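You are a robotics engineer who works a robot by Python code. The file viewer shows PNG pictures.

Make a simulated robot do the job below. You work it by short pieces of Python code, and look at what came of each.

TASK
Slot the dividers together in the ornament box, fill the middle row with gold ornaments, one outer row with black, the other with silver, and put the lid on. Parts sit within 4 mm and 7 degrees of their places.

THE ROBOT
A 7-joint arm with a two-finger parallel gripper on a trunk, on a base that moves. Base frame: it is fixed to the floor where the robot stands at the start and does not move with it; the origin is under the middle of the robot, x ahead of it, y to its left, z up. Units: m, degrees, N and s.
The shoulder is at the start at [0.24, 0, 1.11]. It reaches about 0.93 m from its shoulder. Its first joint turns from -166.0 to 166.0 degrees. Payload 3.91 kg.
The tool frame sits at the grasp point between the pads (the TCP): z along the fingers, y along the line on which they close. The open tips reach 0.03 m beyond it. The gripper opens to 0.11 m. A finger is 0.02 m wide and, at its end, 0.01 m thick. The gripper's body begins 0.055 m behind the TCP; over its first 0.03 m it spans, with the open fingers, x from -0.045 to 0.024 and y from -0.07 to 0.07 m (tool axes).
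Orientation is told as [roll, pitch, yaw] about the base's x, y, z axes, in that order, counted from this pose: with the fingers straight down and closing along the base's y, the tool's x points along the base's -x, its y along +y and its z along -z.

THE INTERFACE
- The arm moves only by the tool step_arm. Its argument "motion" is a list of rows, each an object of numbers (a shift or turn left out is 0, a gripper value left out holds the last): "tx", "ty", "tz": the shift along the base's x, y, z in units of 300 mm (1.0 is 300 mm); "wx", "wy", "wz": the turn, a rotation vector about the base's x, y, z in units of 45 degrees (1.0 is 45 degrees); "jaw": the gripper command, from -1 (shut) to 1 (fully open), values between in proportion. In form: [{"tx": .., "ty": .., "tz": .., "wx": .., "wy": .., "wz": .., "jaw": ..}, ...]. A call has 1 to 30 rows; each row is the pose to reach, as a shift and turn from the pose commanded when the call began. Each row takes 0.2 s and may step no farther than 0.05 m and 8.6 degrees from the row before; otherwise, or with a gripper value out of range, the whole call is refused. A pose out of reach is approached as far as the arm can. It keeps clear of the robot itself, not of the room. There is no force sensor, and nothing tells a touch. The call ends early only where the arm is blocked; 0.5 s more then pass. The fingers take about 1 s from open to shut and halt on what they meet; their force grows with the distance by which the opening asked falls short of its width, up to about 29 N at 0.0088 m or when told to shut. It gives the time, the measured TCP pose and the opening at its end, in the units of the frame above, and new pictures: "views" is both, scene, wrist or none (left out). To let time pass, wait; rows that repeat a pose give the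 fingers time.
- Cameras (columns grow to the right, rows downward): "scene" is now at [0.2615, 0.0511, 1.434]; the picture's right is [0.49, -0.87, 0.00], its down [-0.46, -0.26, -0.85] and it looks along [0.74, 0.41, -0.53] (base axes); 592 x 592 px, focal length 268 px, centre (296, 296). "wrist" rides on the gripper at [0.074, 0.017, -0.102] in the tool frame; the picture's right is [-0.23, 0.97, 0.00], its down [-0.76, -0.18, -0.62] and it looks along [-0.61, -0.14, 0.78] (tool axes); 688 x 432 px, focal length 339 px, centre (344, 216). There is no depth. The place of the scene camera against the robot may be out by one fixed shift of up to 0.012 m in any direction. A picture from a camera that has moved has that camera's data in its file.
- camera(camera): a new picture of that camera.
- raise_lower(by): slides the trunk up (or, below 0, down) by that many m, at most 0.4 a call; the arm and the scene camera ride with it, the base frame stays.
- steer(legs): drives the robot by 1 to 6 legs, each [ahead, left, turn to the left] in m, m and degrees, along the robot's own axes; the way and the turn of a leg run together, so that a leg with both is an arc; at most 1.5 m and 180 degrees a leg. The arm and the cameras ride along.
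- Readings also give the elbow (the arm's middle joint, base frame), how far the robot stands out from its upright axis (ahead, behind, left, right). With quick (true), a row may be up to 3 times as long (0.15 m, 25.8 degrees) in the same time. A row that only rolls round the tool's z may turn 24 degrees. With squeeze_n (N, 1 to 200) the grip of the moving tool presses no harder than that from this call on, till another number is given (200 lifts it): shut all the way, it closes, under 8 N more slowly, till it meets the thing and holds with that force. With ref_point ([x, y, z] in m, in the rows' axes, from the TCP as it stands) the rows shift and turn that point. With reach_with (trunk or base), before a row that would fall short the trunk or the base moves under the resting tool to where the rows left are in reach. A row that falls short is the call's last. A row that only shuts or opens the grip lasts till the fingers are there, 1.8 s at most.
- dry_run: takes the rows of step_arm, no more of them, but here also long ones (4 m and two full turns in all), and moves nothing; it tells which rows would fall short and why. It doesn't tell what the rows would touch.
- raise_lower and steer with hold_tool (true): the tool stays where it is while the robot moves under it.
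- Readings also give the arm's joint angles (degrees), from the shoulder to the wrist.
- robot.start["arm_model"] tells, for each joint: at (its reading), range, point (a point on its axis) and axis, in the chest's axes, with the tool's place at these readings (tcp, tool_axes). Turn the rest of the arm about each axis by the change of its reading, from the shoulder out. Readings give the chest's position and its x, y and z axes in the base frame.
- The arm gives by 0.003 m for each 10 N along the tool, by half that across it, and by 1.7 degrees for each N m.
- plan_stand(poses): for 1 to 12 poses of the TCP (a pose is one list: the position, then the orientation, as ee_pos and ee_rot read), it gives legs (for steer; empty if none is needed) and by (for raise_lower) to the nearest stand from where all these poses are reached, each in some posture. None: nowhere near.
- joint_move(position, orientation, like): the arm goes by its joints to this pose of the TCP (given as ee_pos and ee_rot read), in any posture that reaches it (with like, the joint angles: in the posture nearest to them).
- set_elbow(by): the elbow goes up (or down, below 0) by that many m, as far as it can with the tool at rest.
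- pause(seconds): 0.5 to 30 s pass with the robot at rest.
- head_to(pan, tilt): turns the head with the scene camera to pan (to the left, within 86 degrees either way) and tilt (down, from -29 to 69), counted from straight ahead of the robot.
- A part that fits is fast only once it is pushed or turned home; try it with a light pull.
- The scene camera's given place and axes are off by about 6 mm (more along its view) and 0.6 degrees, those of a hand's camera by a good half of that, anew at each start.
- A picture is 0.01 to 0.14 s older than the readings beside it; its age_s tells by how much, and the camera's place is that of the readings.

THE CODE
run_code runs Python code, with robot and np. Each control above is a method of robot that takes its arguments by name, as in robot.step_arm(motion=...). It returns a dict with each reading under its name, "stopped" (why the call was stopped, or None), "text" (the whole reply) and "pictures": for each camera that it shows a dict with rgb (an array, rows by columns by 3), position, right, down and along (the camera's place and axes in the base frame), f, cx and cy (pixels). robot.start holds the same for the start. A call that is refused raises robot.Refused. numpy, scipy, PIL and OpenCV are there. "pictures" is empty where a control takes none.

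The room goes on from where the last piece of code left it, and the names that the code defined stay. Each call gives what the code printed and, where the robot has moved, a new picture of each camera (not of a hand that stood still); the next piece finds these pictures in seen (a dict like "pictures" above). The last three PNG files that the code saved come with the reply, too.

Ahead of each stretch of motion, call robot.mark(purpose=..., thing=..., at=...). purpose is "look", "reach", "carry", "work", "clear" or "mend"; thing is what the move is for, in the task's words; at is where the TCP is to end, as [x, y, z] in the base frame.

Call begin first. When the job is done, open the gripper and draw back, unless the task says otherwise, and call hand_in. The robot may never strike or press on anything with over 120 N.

Request:
begin()

```text
The code runs in /workdir/runs/start0.
t: 0.0
ee_pos: [0.4949, 0.0319, 1.059]
ee_rot: [0.0, 0.0, 0.0]
gripper_width: 0.1098
joint angles: [60.9, 90.5, -57.3, 142.3, -62.8, 108.9, -93.8]
elbow: [0.4426, -0.3021, 1.1332]
trunk travel left (down, up): [-0.625, 0.057]
robot x, y, heading: [-0.0022, -0.0013, 0.2]
stands out: [0.542, 0.34, 0.34, 0.37]
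chest position: [0.1399, 0.0004, 1.1097]
chest axes: [[1.0, 0.0, 0.0], [0.0, 1.0, 0.0], [0.0, 0.0, 1.0]]
head pan, tilt: [29.2, 32.0]
at 0 s; pictures: scene, wrist
```

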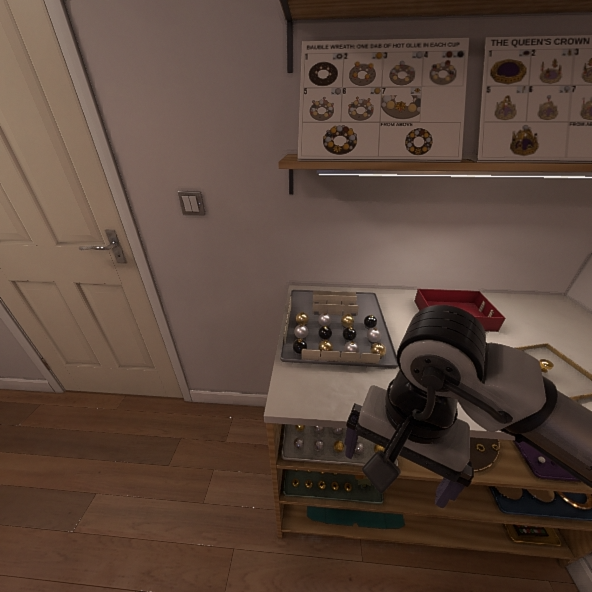

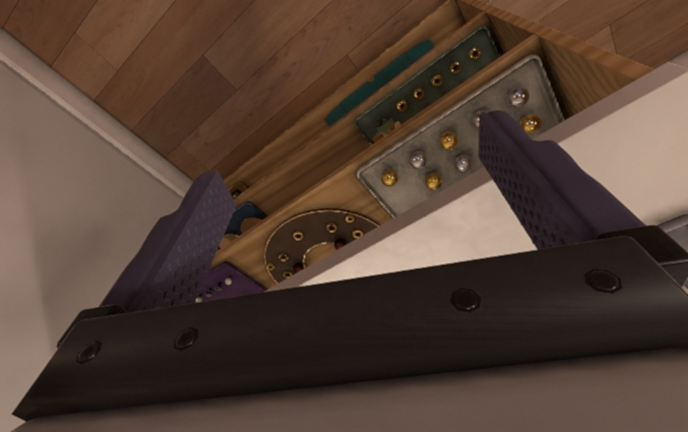

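```python
import numpy as np, cv2, json
from PIL import Image
s=robot.start
for k,v in s.items():
    if k not in('pictures','text'): print(k,v)
for k,p in s['pictures'].items():
    print(k,{a:b for a,b in p.items() if a!='rgb'})
def crop(p,x0,y0,x1,y1,sc,name,gain=1.0):
    im=p['rgb'][y0:y1,x0:x1]
    im=np.clip(im.astype(float)*gain,0,255).astype(np.uint8)
    im=cv2.resize(im,None,fx=sc,fy=sc,interpolation=cv2.INTER_CUBIC)
    Image.fromarray(im).save(name)
crop(s['pictures']['scene'],260,270,592,440,4,'a.png',1.3)
```

```text
stopped None
t 0.0
ee_pos [0.4949, 0.0319, 1.059]
ee_rot [0.0, 0.0, 0.0]
gripper_width 0.1098
joint angles [60.9, 90.5, -57.3, 142.3, -62.8, 108.9, -93.8]
elbow [0.4426, -0.3021, 1.1332]
trunk travel left (down, up) [-0.625, 0.057]
robot x, y, heading [-0.0022, -0.0013, 0.2]
stands out [0.542, 0.34, 0.34, 0.37]
chest position [0.1399, 0.0004, 1.1097]
chest axes [[1.0, 0.0, 0.0], [0.0, 1.0, 0.0], [0.0, 0.0, 1.0]]
head pan, tilt [29.2, 32.0]
arm_model {'at': [60.88, 90.5, -57.26, 142.31, -62.76, 108.89, -93.79], 'range': [[-164.0, 164.0], [-66.0, 124.0], [-147.0, 147.0], [2.0, 147.0], [-164.0, 164.0], [-115.0, 115.0], [-172.0, 172.0]], 'point': [[0.1, 0.0, 0.1], [0.1, 0.0, 0.0], [0.1526, -0.0943, 0.0009], [0.3011, -0.2999, 0.0222], [0.3392, -0.1984, 0.0748], [0.3546, 0.0327, 0.1541], [0.3546, 0.0327, 0.0841]], 'axis': [[0.0, 0.0, -1.0], [-0.8736, -0.4867, 0.0], [0.4867, -0.8735, 0.0087], [-0.476, -0.2569, 0.8411], [0.0627, 0.944, 0.3238], [-0.9978, 0.0664, -0.0002], [0.0002, 0.0, -1.0]], 'slides': [False, False, False, False, False, False, False], 'tcp': [0.3546, 0.0327, -0.0509], 'tool_axes': [[-1.0, 0.0003, -0.0002], [0.0003, 1.0, 0.0], [0.0002, 0.0, -1.0]]}
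scene {'position': array([0.2615, 0.0511, 1.434 ]), 'right': array([ 0.4875, -0.8731,  0.    ]), 'down': array([-0.4627, -0.2583, -0.848 ]), 'along': array([ 0.7404,  0.4134, -0.53  ]), 'f': 267.5, 'cx': 296.0, 'cy': 296.0, 'age_s': 0.074}
wrist {'position': array([0.4207, 0.0505, 1.1596]), 'right': array([2.272e-01, 9.739e-01, 5.000e-04]), 'down': array([ 0.7606, -0.1777,  0.6244]), 'along': array([ 0.6082, -0.1415, -0.781 ]), 'f': 338.6, 'cx': 344.0, 'cy': 216.0, 'age_s': 0.097}
at 0 s; pictures: a.png
```

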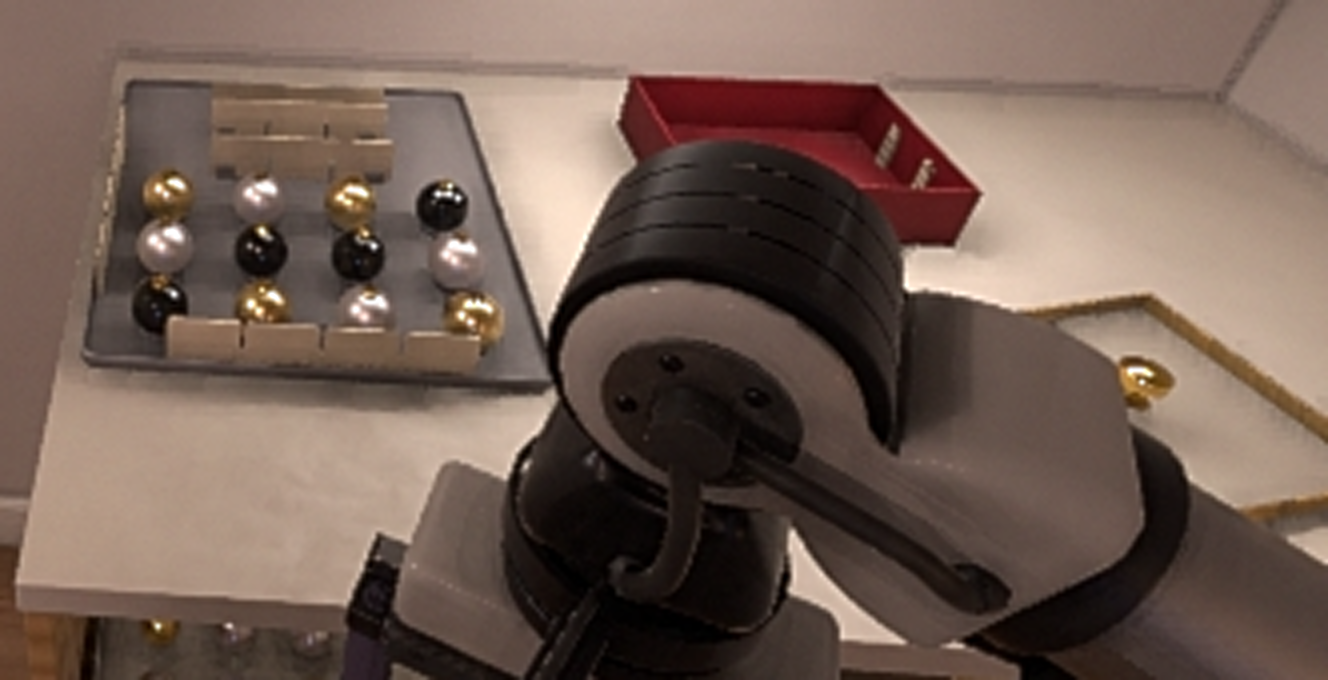

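```python
def ray(p,u,v):
    d=p['along']+p['right']*(u-p['cx'])/p['f']+p['down']*(v-p['cy'])/p['f']
    return d/np.linalg.norm(d)
def onz(p,u,v,z):
    d=ray(p,u,v); o=np.array(p['position']); return o+d*(z-o[2])/d[2]
def proj(p,X):
    d=np.array(X,float)-p['position']; z=d@p['along']
    return np.stack([p['cx']+p['f']*(d@p['right'])/z,p['cy']+p['f']*(d@p['down'])/z],-1)
np.set_printoptions(precision=4,suppress=True,linewidth=150)
S0=s['pictures']['scene']; W0=s['pictures']['wrist']
print('floor corner',onz(S0,280,537,0),'wall base',onz(S0,200,403,0),onz(S0,262,405,0))
for z in(0.75,0.8,0.85,0.9,0.95):
    print(z,'FL',onz(S0,265,417,z),'BL',onz(S0,290,286,z),'BR',onz(S0,566,295,z),'front',onz(S0,490,432,z))
crop(S0,240,380,592,592,3,'a.png',1.6)
crop(S0,270,20,592,190,4,'b.png',1.6)
```

```text
floor corner [0.5877 0.3092 0.    ] wall base [0.889  1.0796 0.    ] [1.0639 0.7376 0.    ]
0.75 FL [0.6168 0.3489 0.75  ] BL [1.2866 0.6587 0.75  ] BR [ 1.8639 -0.5551  0.75  ] front [ 0.8726 -0.1988  0.75  ]
0.8 FL [0.5909 0.3271 0.8   ] BL [1.2116 0.6143 0.8   ] BR [ 1.7467 -0.5108  0.8   ] front [ 0.8279 -0.1805  0.8   ]
0.85 FL [0.5649 0.3054 0.85  ] BL [1.1367 0.5699 0.85  ] BR [ 1.6296 -0.4665  0.85  ] front [ 0.7833 -0.1622  0.85  ]
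0.9 FL [0.5389 0.2836 0.9   ] BL [1.0618 0.5255 0.9   ] BR [ 1.5125 -0.4221  0.9   ] front [ 0.7386 -0.144   0.9   ]
0.95 FL [0.5129 0.2618 0.95  ] BL [0.9868 0.481  0.95  ] BR [ 1.3953 -0.3778  0.95  ] front [ 0.6939 -0.1257  0.95  ]
at 0 s; pictures: a.png, b.png
```

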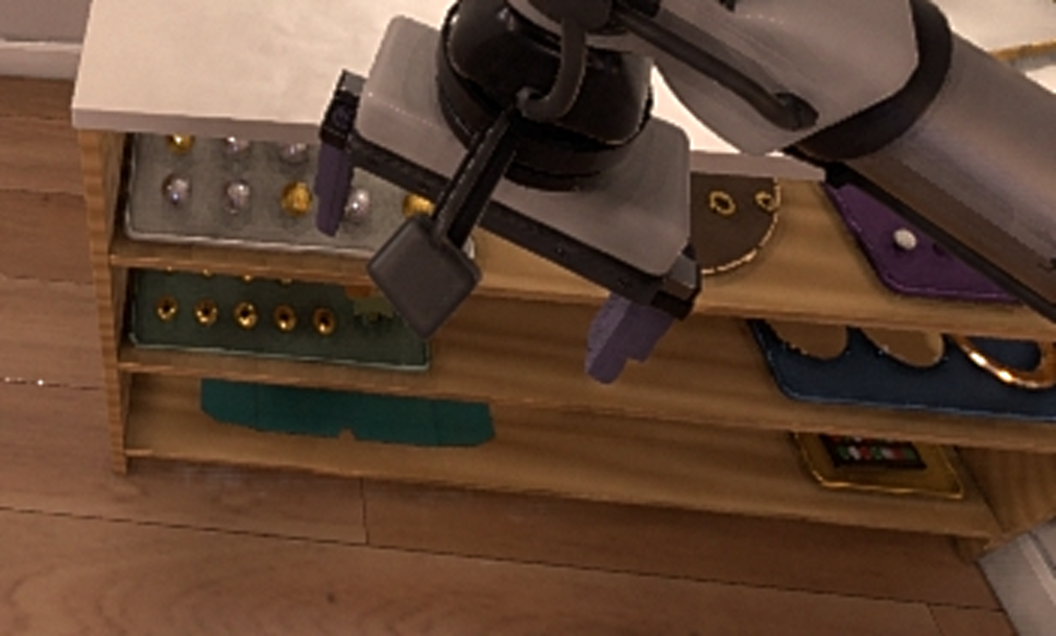

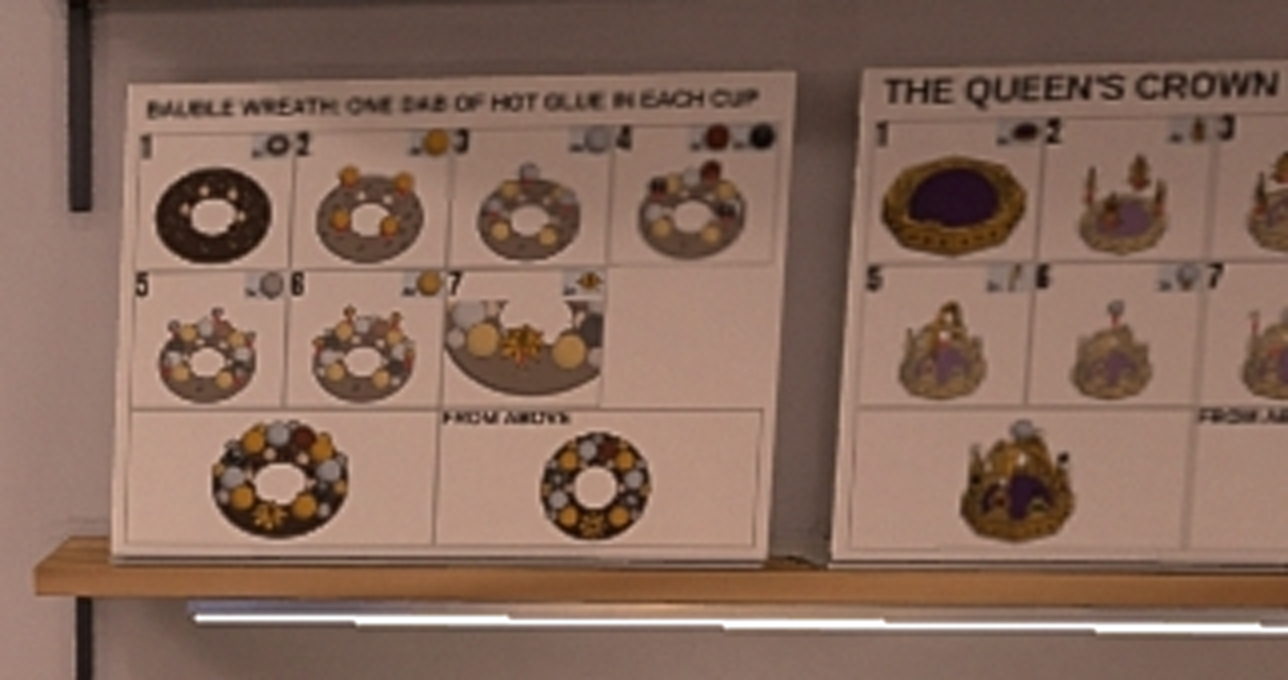

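```python
crop(W0,250,20,688,310,3,'a.png',1.3)
a=np.radians(25); U=np.array([np.cos(a),np.sin(a),0]); V=np.array([-np.sin(a),np.cos(a),0])
def uv(X): return np.array([X@U,X@V,X[2]])
for z in (0.8,0.85,0.88,0.9):
    print(z,'scene edge',uv(onz(S0,265,416,z)),uv(onz(S0,345,421,z)),uv(onz(S0,512,434,z)),'wrist edge',uv(onz(W0,300,285,z)),uv(onz(W0,480,183,z)),uv(onz(W0,686,67,z)))
z=0.86
for n,(u,v) in dict(trayFL=(281,360),trayFR=(398,367),trayBL=(291,291),trayBR=(375,293),boxFR=(498,331),lidB=(547,344),knob=(545,366)).items():
    print(n,uv(onz(S0,u,v,z)))
```

```text
0.8 scene edge [0.6766 0.0473 0.8   ] [ 0.6776 -0.1593  0.8   ] [ 0.6727 -0.5645  0.8   ] wrist edge [ 0.6976 -0.4542  0.8   ] [ 0.693  -0.1416  0.8   ] [0.6905 0.0798 0.8   ]
0.85 scene edge [0.6436 0.0385 0.85  ] [ 0.6445 -0.1518  0.85  ] [ 0.64  -0.525  0.85 ] wrist edge [ 0.6566 -0.4094  0.85  ] [ 0.6526 -0.1402  0.85  ] [0.6505 0.0503 0.85  ]
0.88 scene edge [0.6238 0.0332 0.88  ] [ 0.6247 -0.1473  0.88  ] [ 0.6204 -0.5014  0.88  ] wrist edge [ 0.632  -0.3825  0.88  ] [ 0.6284 -0.1394  0.88  ] [0.6265 0.0327 0.88  ]
0.9 scene edge [0.6106 0.0297 0.9   ] [ 0.6115 -0.1443  0.9   ] [ 0.6074 -0.4856  0.9   ] wrist edge [ 0.6156 -0.3646  0.9   ] [ 0.6122 -0.1389  0.9   ] [0.6105 0.0209 0.9   ]
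trayFL [0.8188 0.0207 0.86  ]
trayFR [ 0.816  -0.3141  0.86  ]
trayBL [1.2123 0.0264 0.86  ]
trayBR [ 1.2215 -0.3204  0.86  ]
boxFR [ 1.0033 -0.6879  0.86  ]
lidB [ 0.9479 -0.8055  0.86  ]
knob [ 0.8504 -0.7335  0.86  ]
at 0 s; pictures: a.png
```

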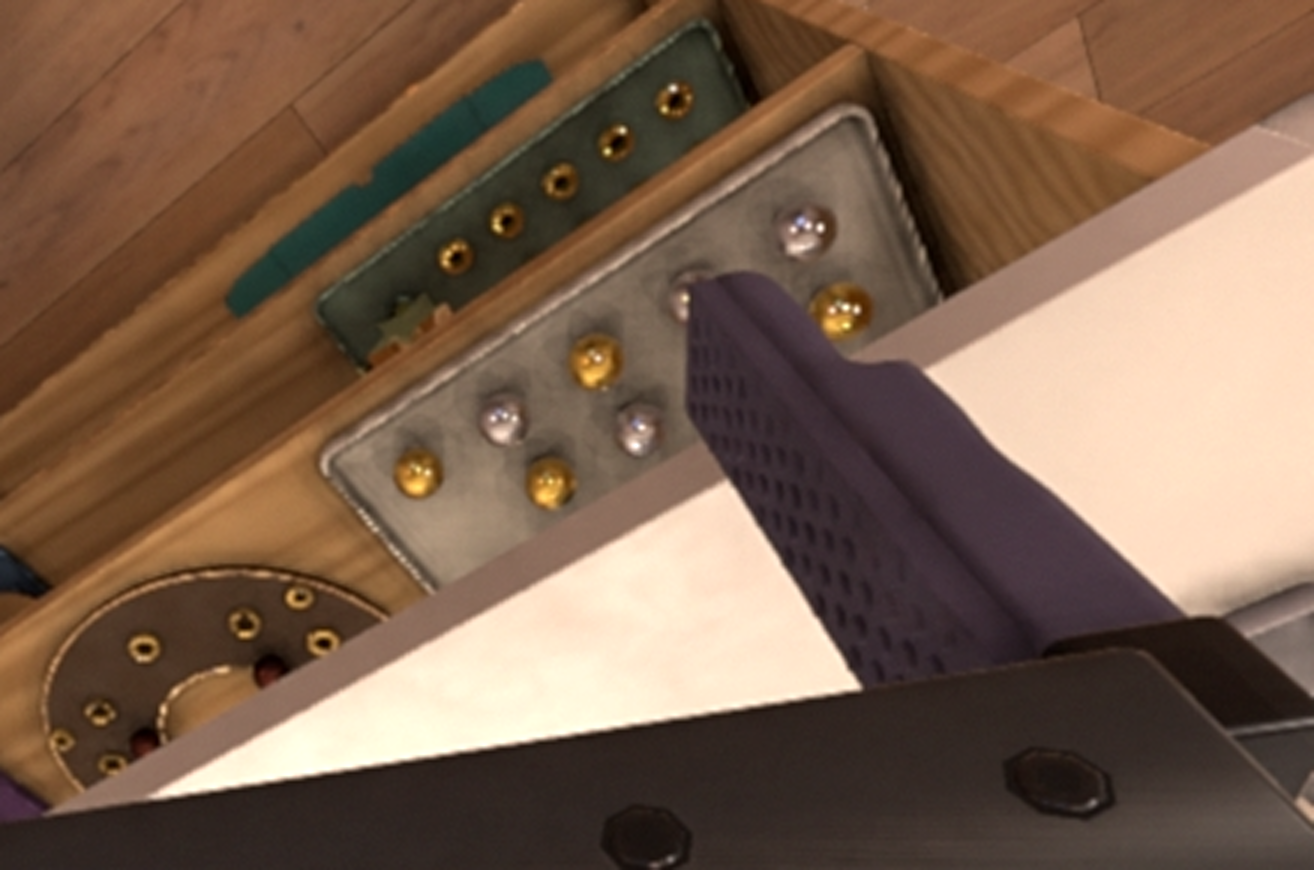

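```python
robot.mark(purpose="look",thing="ornament box and lid",at=s['ee_pos'])
r=robot.head_to(pan=-3,tilt=47)
S1=r['pictures']['scene']
print(r['text'])
```

```text
t: 1.4
ee_pos: [0.4949, 0.0319, 1.0589]
ee_rot: [0.0, 0.0, 0.0]
gripper_width: 0.1098
joint angles: [60.9, 90.5, -57.3, 142.3, -62.8, 108.9, -93.8]
elbow: [0.4426, -0.3021, 1.1332]
trunk travel left (down, up): [-0.625, 0.057]
robot x, y, heading: [-0.0022, -0.0013, 0.2]
stands out: [0.542, 0.34, 0.34, 0.37]
chest position: [0.1399, 0.0004, 1.1097]
chest axes: [[1.0, 0.0, 0.0], [0.0, 1.0, 0.0], [0.0, 0.0, 1.0]]
head pan, tilt: [-3.0, 47.0]
at 1 s; pictures: scene, wrist
```

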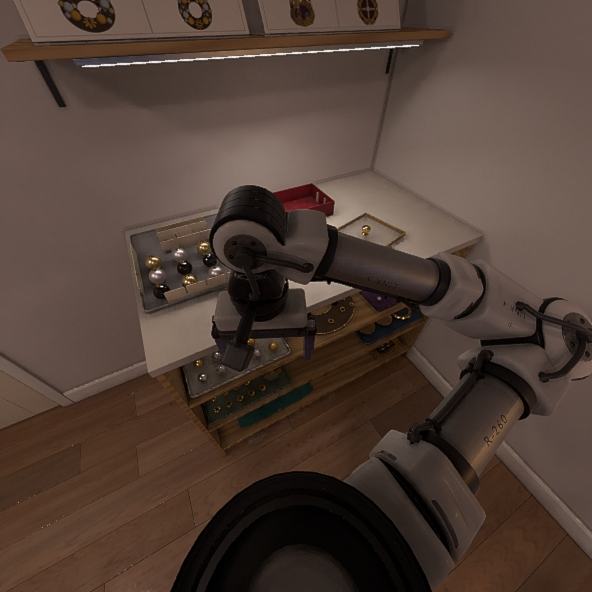

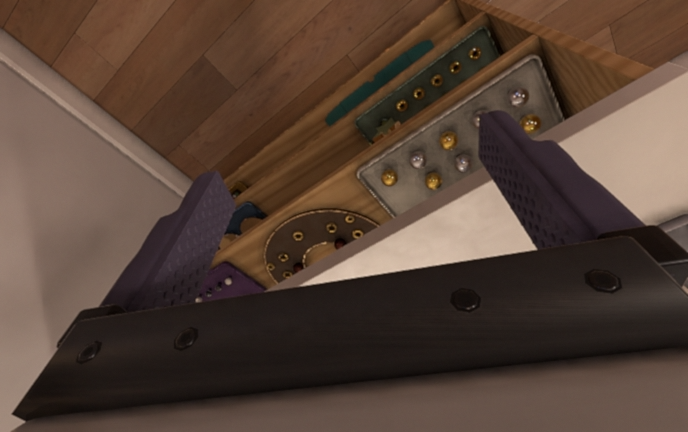

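```python
crop(S1,115,160,425,330,4,'a.png',1.4)
z=0.9
for n,(u,v) in dict(FL=(150,373),FR=(484,235),BR=(372,169),BL=(124,230),lid1=(366,213),lid2=(406,233),knob=(365,234),boxFR=(333,214)).items():
    print(n,uv(onz(S1,u,v,z)))
print('wall',uv(onz(S1,410,362,0)),uv(onz(S1,590,560,0)))
# shelf
for (u,v) in[(2,52),(450,32)]:
    d=ray(S1,u,v); o=S1['position']
    for uu in(1.0,1.05,1.1): print(uv(o+d*(uu-o@U)/(d@U)))
for (u,v) in[(279,162)]:
    d=ray(S0,u,v); o=S0['position']
    for uu in(1.0,1.05,1.1): print(uv(o+d*(uu-o@U)/(d@U)))
print({a:b for a,b in S1.items() if a!='rgb'})
```

```text
FL [0.6041 0.0277 0.9   ]
FR [ 0.6061 -1.0153  0.9   ]
BR [ 1.2039 -1.0318  0.9   ]
BL [1.1961 0.032  0.9   ]
lid1 [ 0.9008 -0.759   0.9   ]
lid2 [ 0.7357 -0.7962  0.9   ]
knob [ 0.7952 -0.6719  0.9   ]
boxFR [ 0.9517 -0.6485  0.9   ]
wall [ 0.6162 -1.0733  0.    ] [-0.3166 -1.0698  0.    ]
[1.     0.036  1.3596]
[1.05   0.0459 1.3564]
[1.1    0.0558 1.3533]
[ 1.     -1.036   1.3629]
[ 1.05   -1.0962  1.3599]
[ 1.1    -1.1564  1.357 ]
[1.     0.0326 1.3635]
[1.05   0.0392 1.3587]
[1.1    0.0457 1.354 ]
{'position': array([ 0.2618, -0.0048,  1.4082]), 'right': array([-0.0523, -0.9986,  0.    ]), 'down': array([-0.7299,  0.0382, -0.6824]), 'along': array([ 0.6815, -0.0357, -0.7309]), 'f': 267.5, 'cx': 296.0, 'cy': 296.0, 'age_s': 0.105}
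at 1 s; pictures: a.png
```

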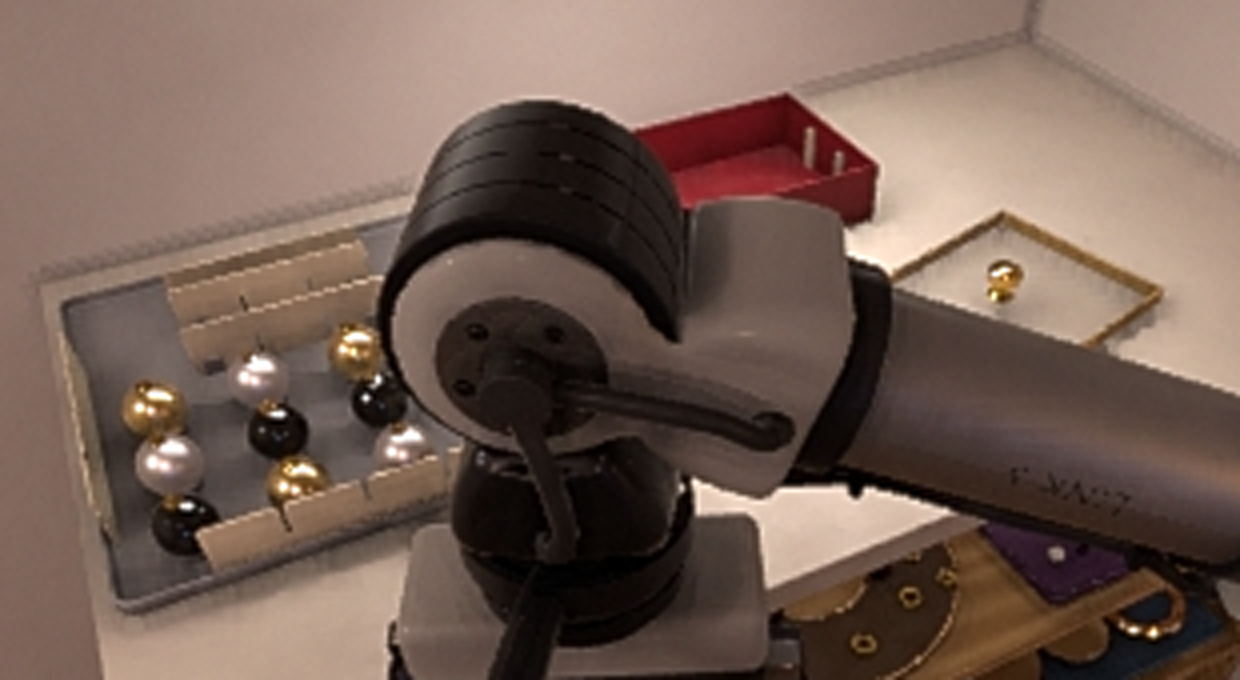

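```python
def c0(x,y): return (260+x/4-0.375,270+y/4-0.375)
for n,(x,y,z) in dict(frontL=(168,318,.945),frontR=(478,337,.945),frontLb=(168,357,.905),leftN=(98,255,.945),leftF=(122,95,.945),s1L=(215,140,.945),s1R=(392,143,.945),s2L=(213,110,.945),s3L=(212,86,.945),s3R=(385,90,.945),
  boxBL=(632,77,.95),boxBR=(880,86,.95),boxFR=(980,193,.95),boxFRb=(954,243,.9),boxBLb=(619,124,.9),o1=(160,303,.925),o4=(475,317,.925),o9=(168,195,.925),o12=(442,206,.925),knob=(1143,378,.93)).items():
    print(n,uv(onz(S0,*c0(x,y),z)))
def W(u,v,z): return u*U+v*V+np.array([0,0,z])
poses=[list(W(*p))+[0,0,25+yw] for p,yw in [((0.78,-0.15,0.94),90),((0.95,0.0,0.94),0),((1.08,-0.15,0.94),90),((1.0,-0.52,0.94),90),((1.0,-0.52,0.94),0),((0.78,-0.66,0.93),0),((1.05,-0.6,1.0),45)]]
print(robot.plan_stand(poses=poses))
```

```text
frontL [ 0.7783 -0.041   0.945 ]
frontR [ 0.7754 -0.24    0.945 ]
frontLb [ 0.783  -0.0412  0.905 ]
leftN [0.8382 0.0117 0.945 ]
leftF [1.0547 0.0146 0.945 ]
s1L [ 0.9898 -0.0679  0.945 ]
s1R [ 0.996  -0.2122  0.945 ]
s2L [ 1.0359 -0.0654  0.945 ]
s3L [ 1.0758 -0.0637  0.945 ]
s3R [ 1.0801 -0.2162  0.945 ]
boxBL [ 1.1103 -0.4368  0.95  ]
boxBR [ 1.1102 -0.6494  0.95  ]
boxFR [ 0.9525 -0.645   0.95  ]
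boxFRb [ 0.9546 -0.6465  0.9   ]
boxBLb [ 1.1104 -0.437   0.9   ]
o1 [ 0.814  -0.0337  0.925 ]
o4 [ 0.8158 -0.2488  0.925 ]
o9 [ 0.9388 -0.0324  0.925 ]
o12 [ 0.9401 -0.2464  0.925 ]
knob [ 0.7849 -0.6573  0.93  ]
{'stopped': None, 'text': 'legs: [[0.375, -0.15, 0.0], [0.0, 0.0, 15.0]]\nby: 0.0', 'legs': [[0.375, -0.15, 0.0], [0.0, 0.0, 15.0]], 'by': 0.0, 'pictures': {}}
at 1 s; pictures: scene, wrist
```

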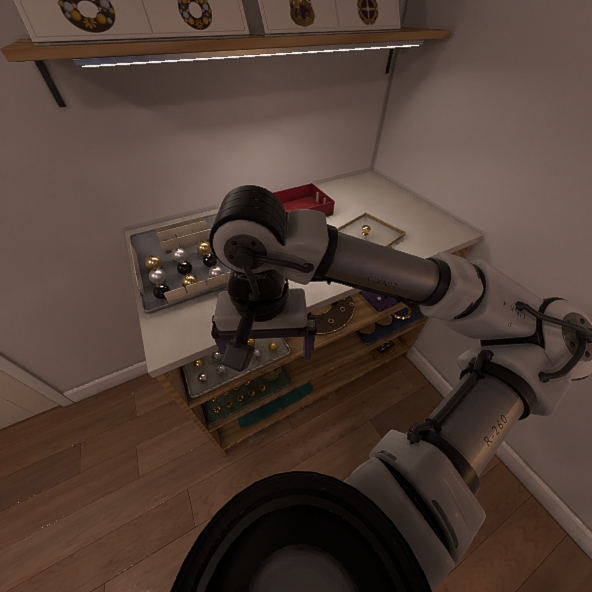

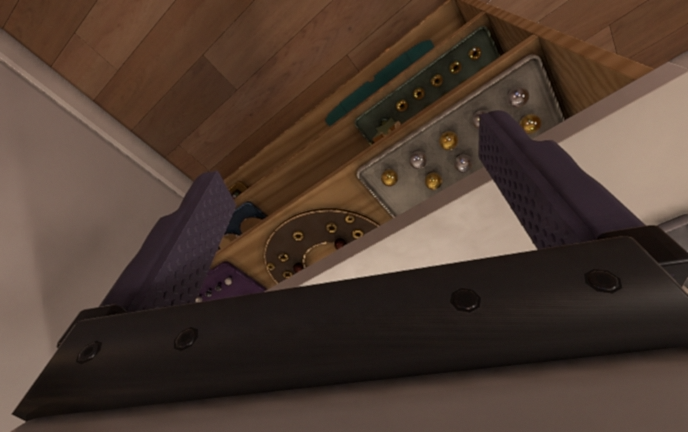

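```python
from scipy.spatial.transform import Rotation as Rot
from scipy.optimize import least_squares
AM=s['arm_model']; q0=np.array(AM['at']); RNG=np.array(AM['range'])
def fk(q,allp=False):
    R=np.eye(3); t=np.zeros(3); pts=[]
    for i in range(7):
        p=np.array(AM['point'][i]); ax=np.array(AM['axis'][i]); ax=ax/np.linalg.norm(ax)
        pts.append(R@p+t)
        Ri=Rot.from_rotvec(ax*np.radians(q[i]-q0[i])).as_matrix()
        t=R@(p-Ri@p)+t; R=R@Ri
    P=R@np.array(AM['tcp'])+t; Rt=R@np.array(AM['tool_axes']).T
    return (P,Rt,pts) if allp else (P,Rt)
R0=np.diag([-1.,1,-1])
def Rtool(rpy): return Rot.from_euler('xyz',rpy,degrees=True).as_matrix()@R0
def ik(P,Rt,qi,ez=0.03):
    def f(q):
        p,r,pts=fk(q,True)
        return np.r_[(p-P)*1000,Rot.from_matrix(r@Rt.T).as_rotvec()*300,(pts[3][2]-ez)*5,(q-qi)*0.002]
    o=least_squares(f,np.clip(qi,RNG[:,0]+.1,RNG[:,1]-.1),bounds=(RNG[:,0],RNG[:,1]))
    return o.x,np.linalg.norm(o.fun[:6]),fk(o.x,True)[2][3]
su,sv=0.26,-0.35
for n,p,yws in [('front',(0.777,-0.14,0.95),(90,-90)),('left',(0.95,0.013,0.95),(0,)),('s3',(1.08,-0.14,0.95),(90,-90)),('box',(1.06,-0.54,0.95),(90,-90,0)),('boxhi',(1.085,-0.62,1.03),(90,-90,45,-45,0)),('lid',(0.785,-0.657,0.95),(0,90,-90)),('o4',(0.815,-0.25,0.94),(0,45,-45,90,-90))]:
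    for yw in yws:
        P=np.array([p[0]-su-0.14,p[1]-sv,p[2]-1.11]); qi=q0.copy(); qi[6]=-60-yw
        q,e,el=ik(P,Rtool([0,0,yw]),qi)
        print(n,yw,q.round(0),round(e,2),el)
```

```text
front 90 [  30.   94.  -84.  133.  -83.   92. -166.] 0.0 [ 0.4289 -0.1477  0.0294]
front -90 [ 30.  94. -84. 133. -83.  92.  14.] 0.0 [ 0.4289 -0.1477  0.0294]
left 0 [  4.  94. -88.  85. -86.  92. -99.] 0.0 [0.4604 0.0129 0.0291]
s3 90 [  21.  110. -105.  102.  -90.   70. -172.] 145.95 [ 0.4313 -0.0922  0.1125]
s3 -90 [ 17.  95. -89.  74. -86.  92. -33.] 0.0 [ 0.4534 -0.0716  0.0289]
box 90 [  49.  124. -147.  108. -131.   11. -172.] 213.49 [ 0.3221 -0.2243  0.1768]
box -90 [ 59.  94. -89.  81. -86.  92. -68.] 0.0 [ 0.313  -0.291   0.0289]
box 0 [  59.   94.  -89.   81.  -86.   92. -158.] 0.0 [ 0.313  -0.291   0.0289]
boxhi 90 [  55.  124. -147.   70. -164.  -55. -134.] 214.29 [ 0.2986 -0.2453  0.1768]
boxhi -90 [ 55.  93. -74.  61. -95. 106. -84.] 0.0 [ 0.3357 -0.2727  0.031 ]
boxhi 45 [  66.  103.  -87.   95.  -90.   89. -172.] 168.7 [ 0.2776 -0.3045  0.0815]
boxhi -45 [  55.   93.  -74.   61.  -95.  106. -129.] 0.0 [ 0.3357 -0.2727  0.031 ]
boxhi 0 [  56.   96.  -79.   63.  -90.  102. -172.] 5.48 [ 0.3289 -0.2766  0.0448]
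lid 0 [ 107.   94.  -85.  120.  -84.   92. -167.] 0.0 [ 0.0266 -0.3531  0.0289]
lid 90 [  80.   89.  -81.  147.  -88.  115. -172.] 286.59 [ 0.1971 -0.3485 -0.0017]
lid -90 [107.  94. -85. 120. -84.  92. -77.] 0.0 [ 0.0265 -0.353   0.0289]
o4 0 [ 51.  94. -85. 137. -84.  90. -94.] 0.0 [ 0.3535 -0.2565  0.0293]
o4 45 [  51.   94.  -85.  137.  -84.   90. -139.] 0.0 [ 0.3535 -0.2564  0.0293]
o4 -45 [ 51.  94. -85. 137. -84.  90. -49.] 0.0 [ 0.3535 -0.2565  0.0293]
o4 90 [  44.   77.  -77.  139.  -90.  111. -172.] 37.84 [ 0.3781 -0.2188 -0.0751]
o4 -90 [ 51.  94. -85. 137. -84.  90.  -4.] 0.0 [ 0.3535 -0.2565  0.0293]
at 1 s; pictures: none, as the robot has not moved
```

```python
tgt=W(0.26,-0.35,0)[:2]-np.array([-0.0022,-0.0013]); th=np.radians(24.8)
M=np.array([[np.sin(th),-(1-np.cos(th))],[1-np.cos(th),np.sin(th)]])/th
al=np.linalg.solve(M,Rot.from_euler('z',-0.2,degrees=True).as_matrix()[:2,:2]@tgt); print(al)
robot.mark(purpose="reach",thing="first long divider",at=list(W(0.755,-0.318,1.059)))
r=robot.steer(legs=[[float(al[0]),float(al[1]),24.8]])
print(r['text']); S2=r['pictures']['scene']
print(uv(np.array(r['robot x, y, heading'])), uv(np.array(r['ee_pos'])))
```

```text
[ 0.3341 -0.2875]
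t: 4.5
ee_pos: [0.8177, 0.0349, 1.0581]
ee_rot: [0.1, 0.1, 24.6]
gripper_width: 0.1098
joint angles: [60.9, 90.5, -57.3, 142.3, -62.8, 108.9, -93.8]
elbow: [0.9083, -0.2889, 1.1318]
trunk travel left (down, up): [-0.625, 0.057]
robot x, y, heading: [0.3832, -0.2022, 24.6]
stands out: [0.543, 0.34, 0.34, 0.37]
chest position: [0.5088, -0.143, 1.1101]
chest axes: [[0.9084, 0.418, -0.0003], [-0.418, 0.9084, 0.0001], [0.0003, 0.0, 1.0]]
head pan, tilt: [-3.0, 47.0]
[ 0.2618 -0.3452 24.6   ] [ 0.7558 -0.3139  1.0581]
at 4 s; pictures: scene, wrist
```

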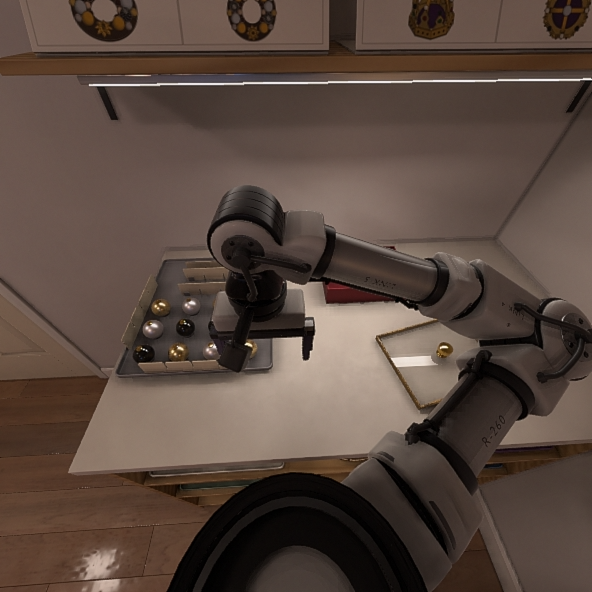

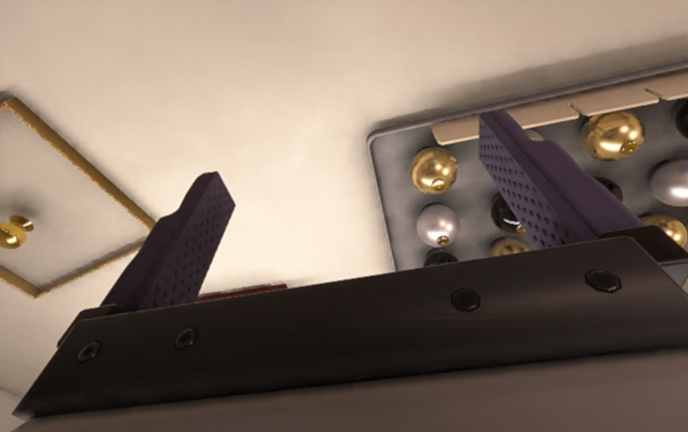

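```python
import time
A=np.array([U,V,[0,0,1]])   # base->C
def toC(p):
    q=dict(p)
    for k in('position','right','down','along'): q[k]=A@np.array(p[k])
    return q
PICS={}
def store(name,p,r=None):
    q=toC(p)
    if r is not None:
        q['ee']=A@np.array(r['ee_pos']); q['R']=A@Rtool(r['ee_rot'])
    PICS[name]=q; return q
store('S0',S0,s);store('S1',S1);store('S2',S2,r);store('W2',seen['wrist'],r);store('W0',W0,s)
def rel(q):
    Rc=np.array([q['right'],q['down'],q['along']]).T
    return q['R'].T@(q['position']-q['ee']), q['R'].T@Rc
print(rel(PICS['W2'])); print(rel(PICS['W0']))
def zoom(p,x0,y0,x1,y1,sc,name,gain=1.0,pts=None,lines=None,grid=10,gamma=1.0):
    if isinstance(p,str): p=PICS[p]
    im=p['rgb'][y0:y1,x0:x1].astype(float)
    im=np.clip(255*(im*gain/255)**gamma,0,255).astype(np.uint8)
    im=cv2.resize(im,None,fx=sc,fy=sc,interpolation=cv2.INTER_CUBIC).copy()
    def T(x): return (int(round(((x[0]-x0+0.5)*sc-0.5)*16)),int(round(((x[1]-y0+0.5)*sc-0.5)*16)))
    if grid:
        for x in range((x0//grid+1)*grid,x1,grid):
            X=T((x,0))[0]//16; cv2.line(im,(X,0),(X,6),(0,255,255),1)
            if x%(2*grid)==0: cv2.putText(im,str(x),(X-12,18),0,0.4,(0,255,255),1)
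        for y in range((y0//grid+1)*grid,y1,grid):
            Y=T((0,y))[1]//16; cv2.line(im,(0,Y),(6,Y),(0,255,255),1)
            if y%(2*grid)==0: cv2.putText(im,str(y),(8,Y+4),0,0.4,(0,255,255),1)
    for x in (pts if pts is not None else []): cv2.circle(im,T(x),3*16,(0,255,0),1,cv2.LINE_AA,4)
    for a,b in (lines or []): cv2.line(im,T(a),T(b),(0,255,0),1,cv2.LINE_AA,4)
    Image.fromarray(im).save(name)
zoom('W2',360,50,688,280,4,'a.png')
zoom('S2',105,245,285,385,6,'b.png',1.4)
zoom('S2',310,235,490,415,6,'c.png',1.4)
```

```text
(array([ 0.074 ,  0.0181, -0.1038]), array([[-0.2254, -0.7614, -0.6078],
       [ 0.9743, -0.1755, -0.1414],
       [ 0.001 , -0.624 ,  0.7814]]))
(array([ 0.0742,  0.0186, -0.1006]), array([[-0.2272, -0.7606, -0.6082],
       [ 0.9739, -0.1777, -0.1415],
       [-0.0005, -0.6244,  0.781 ]]))
at 4 s; pictures: a.png, b.png, c.png
```

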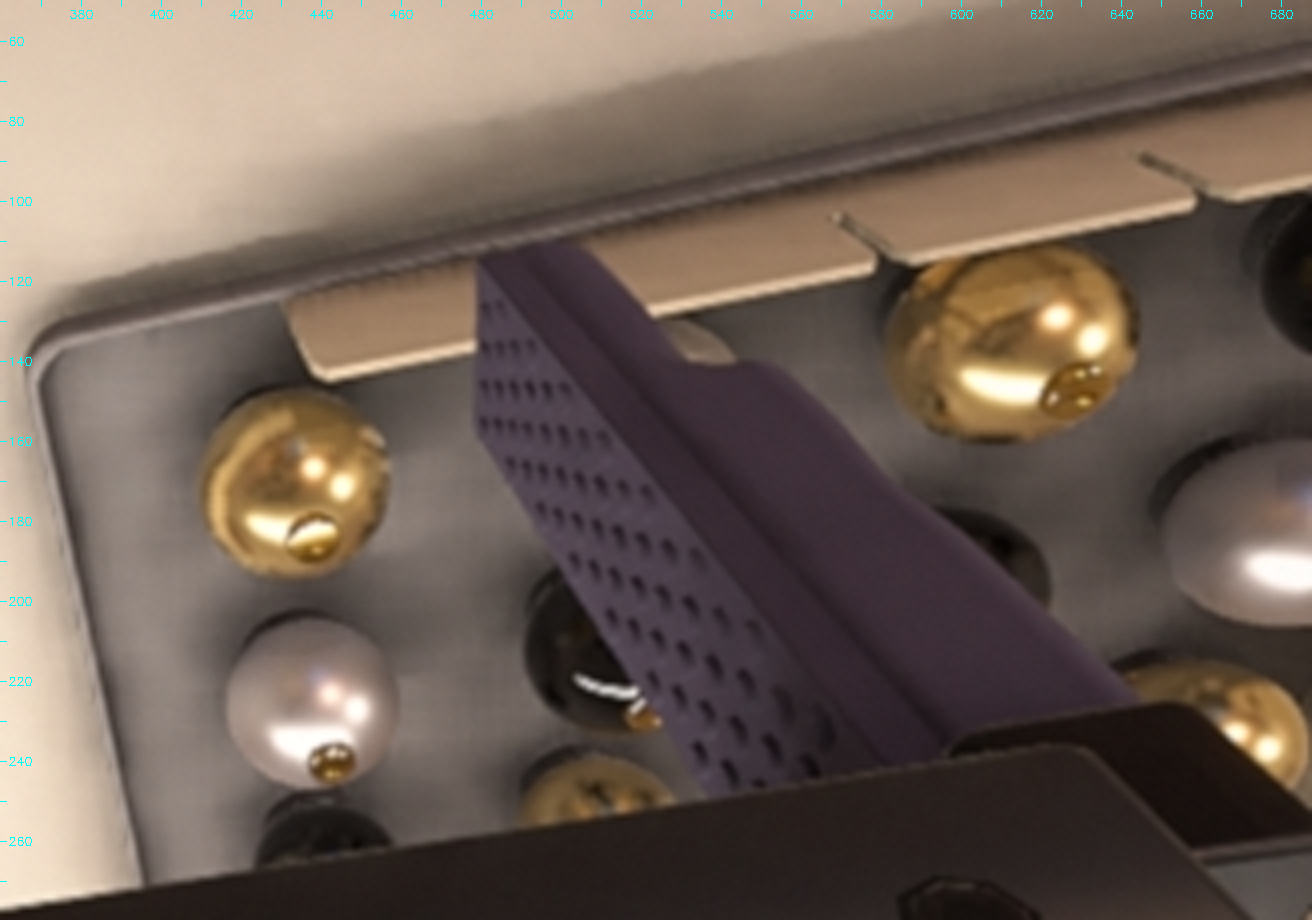

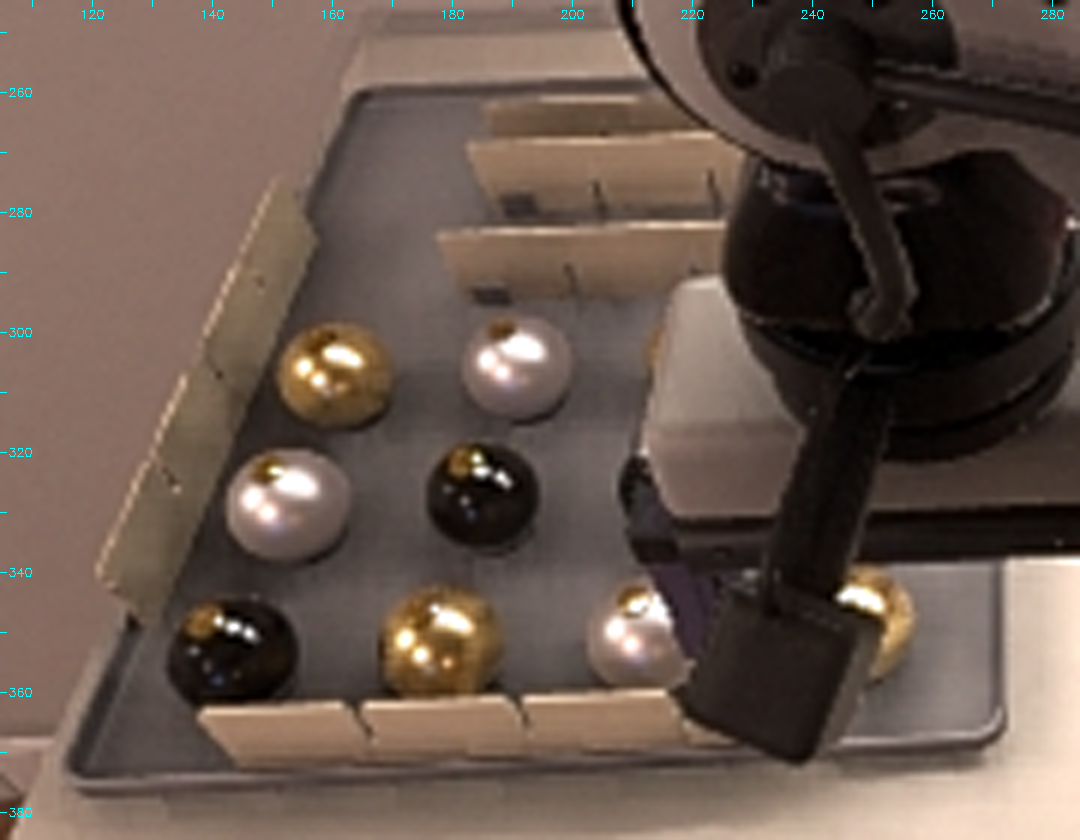

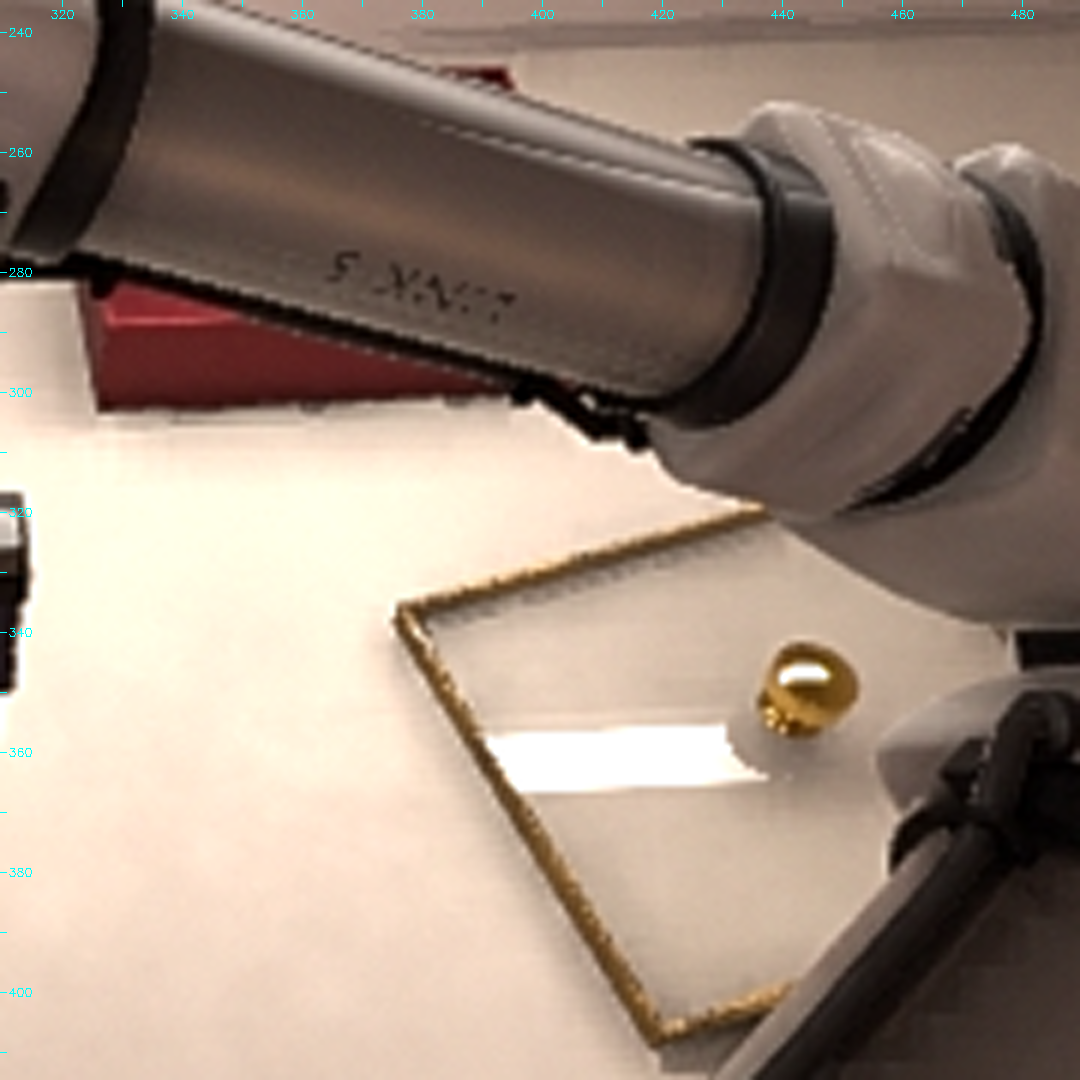

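```python
W2=PICS['W2']
for z in(0.94,0.945,0.95):
    print(z,[onz(W2,*x,z) for x in[(440,144.5),(581,115),(662,99)]])
    print('   ',[onz(PICS['S2'],*x,z) for x in[(138,362.5),(164,361.5),(191,360.5)]])
CMD=dict(p=A@np.array(r['ee_pos']),R=A@Rtool([0,0,24.6]),w=0.11)
def RC(yaw,roll=0,pitch=0): return Rtool([roll,pitch,yaw])
def yawof(R):
    M=R@R0; return np.degrees(np.arctan2(M[1,0],M[0,0]))
CMD['yaw']=yawof(CMD['R'])
def jaw(w): return float(np.clip(w/0.055-1,-1,1))
def mkrows(poses):
    rows=[]
    for p,R,w in poses:
        d=A.T@(np.array(p)-CMD['p'])/0.3
        rv=A.T@Rot.from_matrix(R@CMD['R'].T).as_rotvec()/np.radians(45)
        rows.append(dict(tx=float(d[0]),ty=float(d[1]),tz=float(d[2]),wx=float(rv[0]),wy=float(rv[1]),wz=float(rv[2]),jaw=jaw(w)))
    return rows
def path(wps,vmax=0.04,wmax=8.0,rad=0.03,nmin=2):
    # wps: (u,v,z,yaw,width[,speed factor]); corners rounded, eased at both ends
    P=[np.r_[CMD['p'],CMD['yaw'],CMD['w']]]+[np.array(w[:5],float) for w in wps]
    sp=[w[5] if len(w)>5 else 1.0 for w in wps]
    pts=[P[0]]; sps=[sp[0]]
    def seg(a,b,s_):
        for t in np.linspace(0,1,41)[1:]: pts.append(a+(b-a)*t); sps.append(s_)
    cur=P[0]
    for i in range(1,len(P)-1):
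        l0=np.linalg.norm((P[i]-P[i-1])[:3])+1e-9; l1=np.linalg.norm((P[i+1]-P[i])[:3])+1e-9
        a=P[i]+(P[i-1]-P[i])*min(rad/l0,0.45); b=P[i]+(P[i+1]-P[i])*min(rad/l1,0.45)
        seg(cur,a,sp[i-1])
        for t in np.linspace(0,1,41)[1:]:
            pts.append((1-t)**2*a+2*t*(1-t)*P[i]+t*t*b); sps.append(sp[i-1]*(1-t)+sp[i]*t)
        cur=b
    seg(cur,P[-1],sp[-1])
    pts=np.array(pts); d=np.diff(pts,axis=0)
    c=np.maximum(np.linalg.norm(d[:,:3],axis=1)/(vmax*np.array(sps[1:])),np.abs(d[:,3])/wmax)+1e-9
    c=np.r_[0,np.cumsum(c)]; L=c[-1]
    n=max(nmin,int(np.ceil(L+1.0)))
    wt=np.ones(n); wt[0]=0.55; wt[-1]=0.45
    ss=np.cumsum(wt)/wt.sum()*L
    return np.array([np.interp(ss,c,pts[:,k]) for k in range(5)]).T
LOG=[]
def send(arr,name=None,views='both',**kw):
    arr=np.array(arr,float)
    for i in range(0,len(arr),30):
        ch=arr[i:i+30]; last=i+30>=len(arr)
        poses=[(x[:3],RC(x[3],*(x[5:7] if len(x)>5 else ())),x[4]) for x in ch]
        r=robot.step_arm(motion=mkrows(poses),views=views if (name and last) else 'none',**kw)
        CMD.update(p=ch[-1][:3].copy(),R=poses[-1][1],w=ch[-1][4],yaw=ch[-1][3])
        ee=A@np.array(r['ee_pos']); Rm=A@Rtool(r['ee_rot'])
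        LOG.append(dict(name=name,cmd=CMD['p'].copy(),R=CMD['R'].copy(),ee=ee,Rm=Rm,q=np.array(r['joint angles']),chest=A@np.array(r['chest position']),w=r['gripper_width']))
        print(name,'t',r['t'],'cmd',CMD['p'],round(CMD['yaw'],1),'err mm',((ee-CMD['p'])*1000).round(1),'deg',np.degrees(Rot.from_matrix(Rm@CMD['R'].T).as_rotvec()).round(1),'w',r['gripper_width'],'q',r['joint angles'],'chest z',r['chest position'][2],'STOP '+str(r['stopped']) if r['stopped'] else '')
        if r['stopped']: print(r['text']); return r
    if name:
        for k,pre in(('wrist','W'),('scene','S')):
            if k in r['pictures']:
                q=store(pre+name,r['pictures'][k],r); q['cp']=CMD['p'].copy(); q['cR']=CMD['R'].copy(); q['w']=r['gripper_width']; q['q']=np.array(r['joint angles'])
    return r
def go(wps,name=None,vmax=0.04,wmax=8.0,rad=0.03,nmin=2,**kw): return send(path(wps,vmax,wmax,rad,nmin),name,**kw)
def mark(purpose,thing,at): robot.mark(purpose=purpose,thing=thing,at=[float(x) for x in A.T@np.array(at[:3],float)])
def dry(arr):
    print(robot.dry_run(motion=mkrows([(x[:3],RC(x[3]),x[4]) for x in arr]))['text'])
arr=path([(0.777,-0.14,1.035,-90,0.045)]); dry(arr)
mark('reach','first long divider',(0.777,-0.14,0.955))
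r=send(arr,'3')
```

```text
0.94 [array([ 0.8062, -0.2543,  0.94  ]), array([ 0.8062, -0.16  ,  0.94  ]), array([ 0.8069, -0.1103,  0.94  ])]
    [array([ 0.7999, -0.0592,  0.94  ]), array([ 0.7992, -0.109 ,  0.94  ]), array([ 0.7984, -0.1611,  0.94  ])]
0.945 [array([ 0.8034, -0.2552,  0.945 ]), array([ 0.8034, -0.1631,  0.945 ]), array([ 0.8041, -0.1145,  0.945 ])]
    [array([ 0.797 , -0.0623,  0.945 ]), array([ 0.7963, -0.1116,  0.945 ]), array([ 0.7954, -0.1631,  0.945 ])]
0.95 [array([ 0.8006, -0.2561,  0.95  ]), array([ 0.8006, -0.1661,  0.95  ]), array([ 0.8013, -0.1186,  0.95  ])]
    [array([ 0.794 , -0.0654,  0.95  ]), array([ 0.7933, -0.1142,  0.95  ]), array([ 0.7925, -0.1652,  0.95  ])]
every row is in reach
3 t 7.9 cmd [ 0.777 -0.14   1.035] -90.0 err mm [0.4 0.3 1.9] deg [-0.2 -0.   0.2] w 0.0501 q [32.5, 108.5, -75.4, 130.1, -66.5, 89.0, 9.2] chest z 1.1117
at 8 s; pictures: scene, wrist
```

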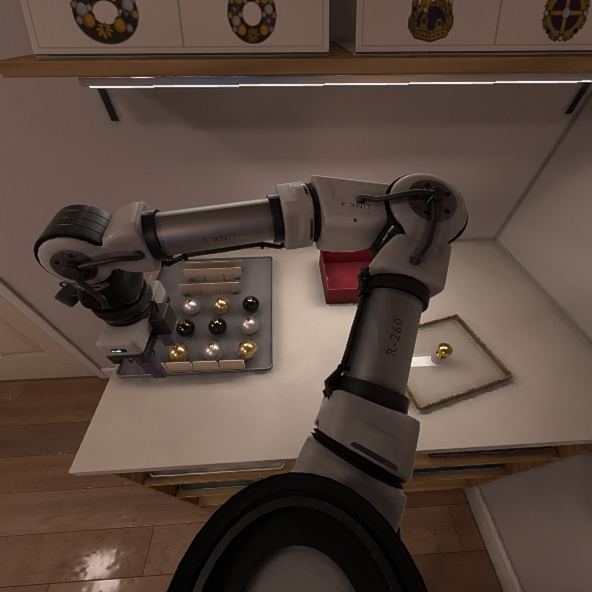

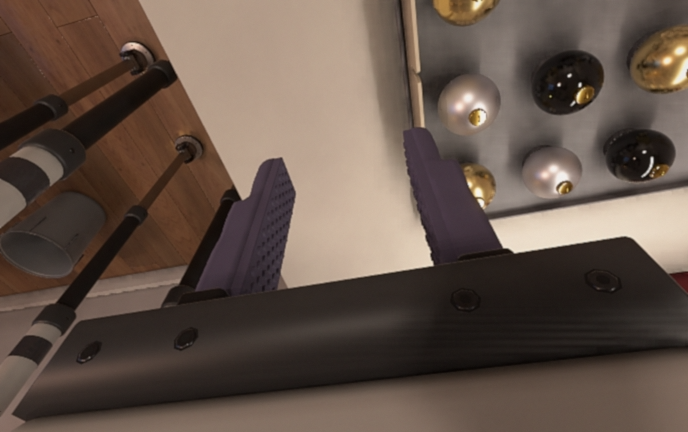

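```python
zoom('W3',380,0,688,240,4,'a.png',1.1)
zoom('W3',385,0,465,180,7,'b.png',1.0)
zoom('S3',145,245,385,385,5,'c.png',1.4)
print(rel(PICS['W3']))
print(r['text'])
```

```text
(array([ 0.0736,  0.0171, -0.1016]), array([[-0.2268, -0.7615, -0.6071],
       [ 0.9739, -0.1762, -0.1429],
       [ 0.0019, -0.6237,  0.7816]]))
t: 7.9
ee_pos: [0.7636, 0.2019, 1.0369]
ee_rot: [0.0, -0.2, -64.8]
gripper_width: 0.0501
joint angles: [32.5, 108.5, -75.4, 130.1, -66.5, 89.0, 9.2]
elbow: [0.9402, -0.1129, 1.2342]
joints allow a turn about the tool's z of: [170.0, -190.0]
trunk travel left (down, up): [-0.625, 0.057]
robot x, y, heading: [0.3835, -0.2023, 24.6]
stands out: [0.614, 0.34, 0.34, 0.34]
chest position: [0.5087, -0.1438, 1.1117]
chest axes: [[0.9084, 0.4182, 0.0], [-0.4182, 0.9084, 0.0], [0.0, 0.0, 1.0]]
head pan, tilt: [-3.0, 47.0]
at 8 s; pictures: a.png, b.png, c.png
```

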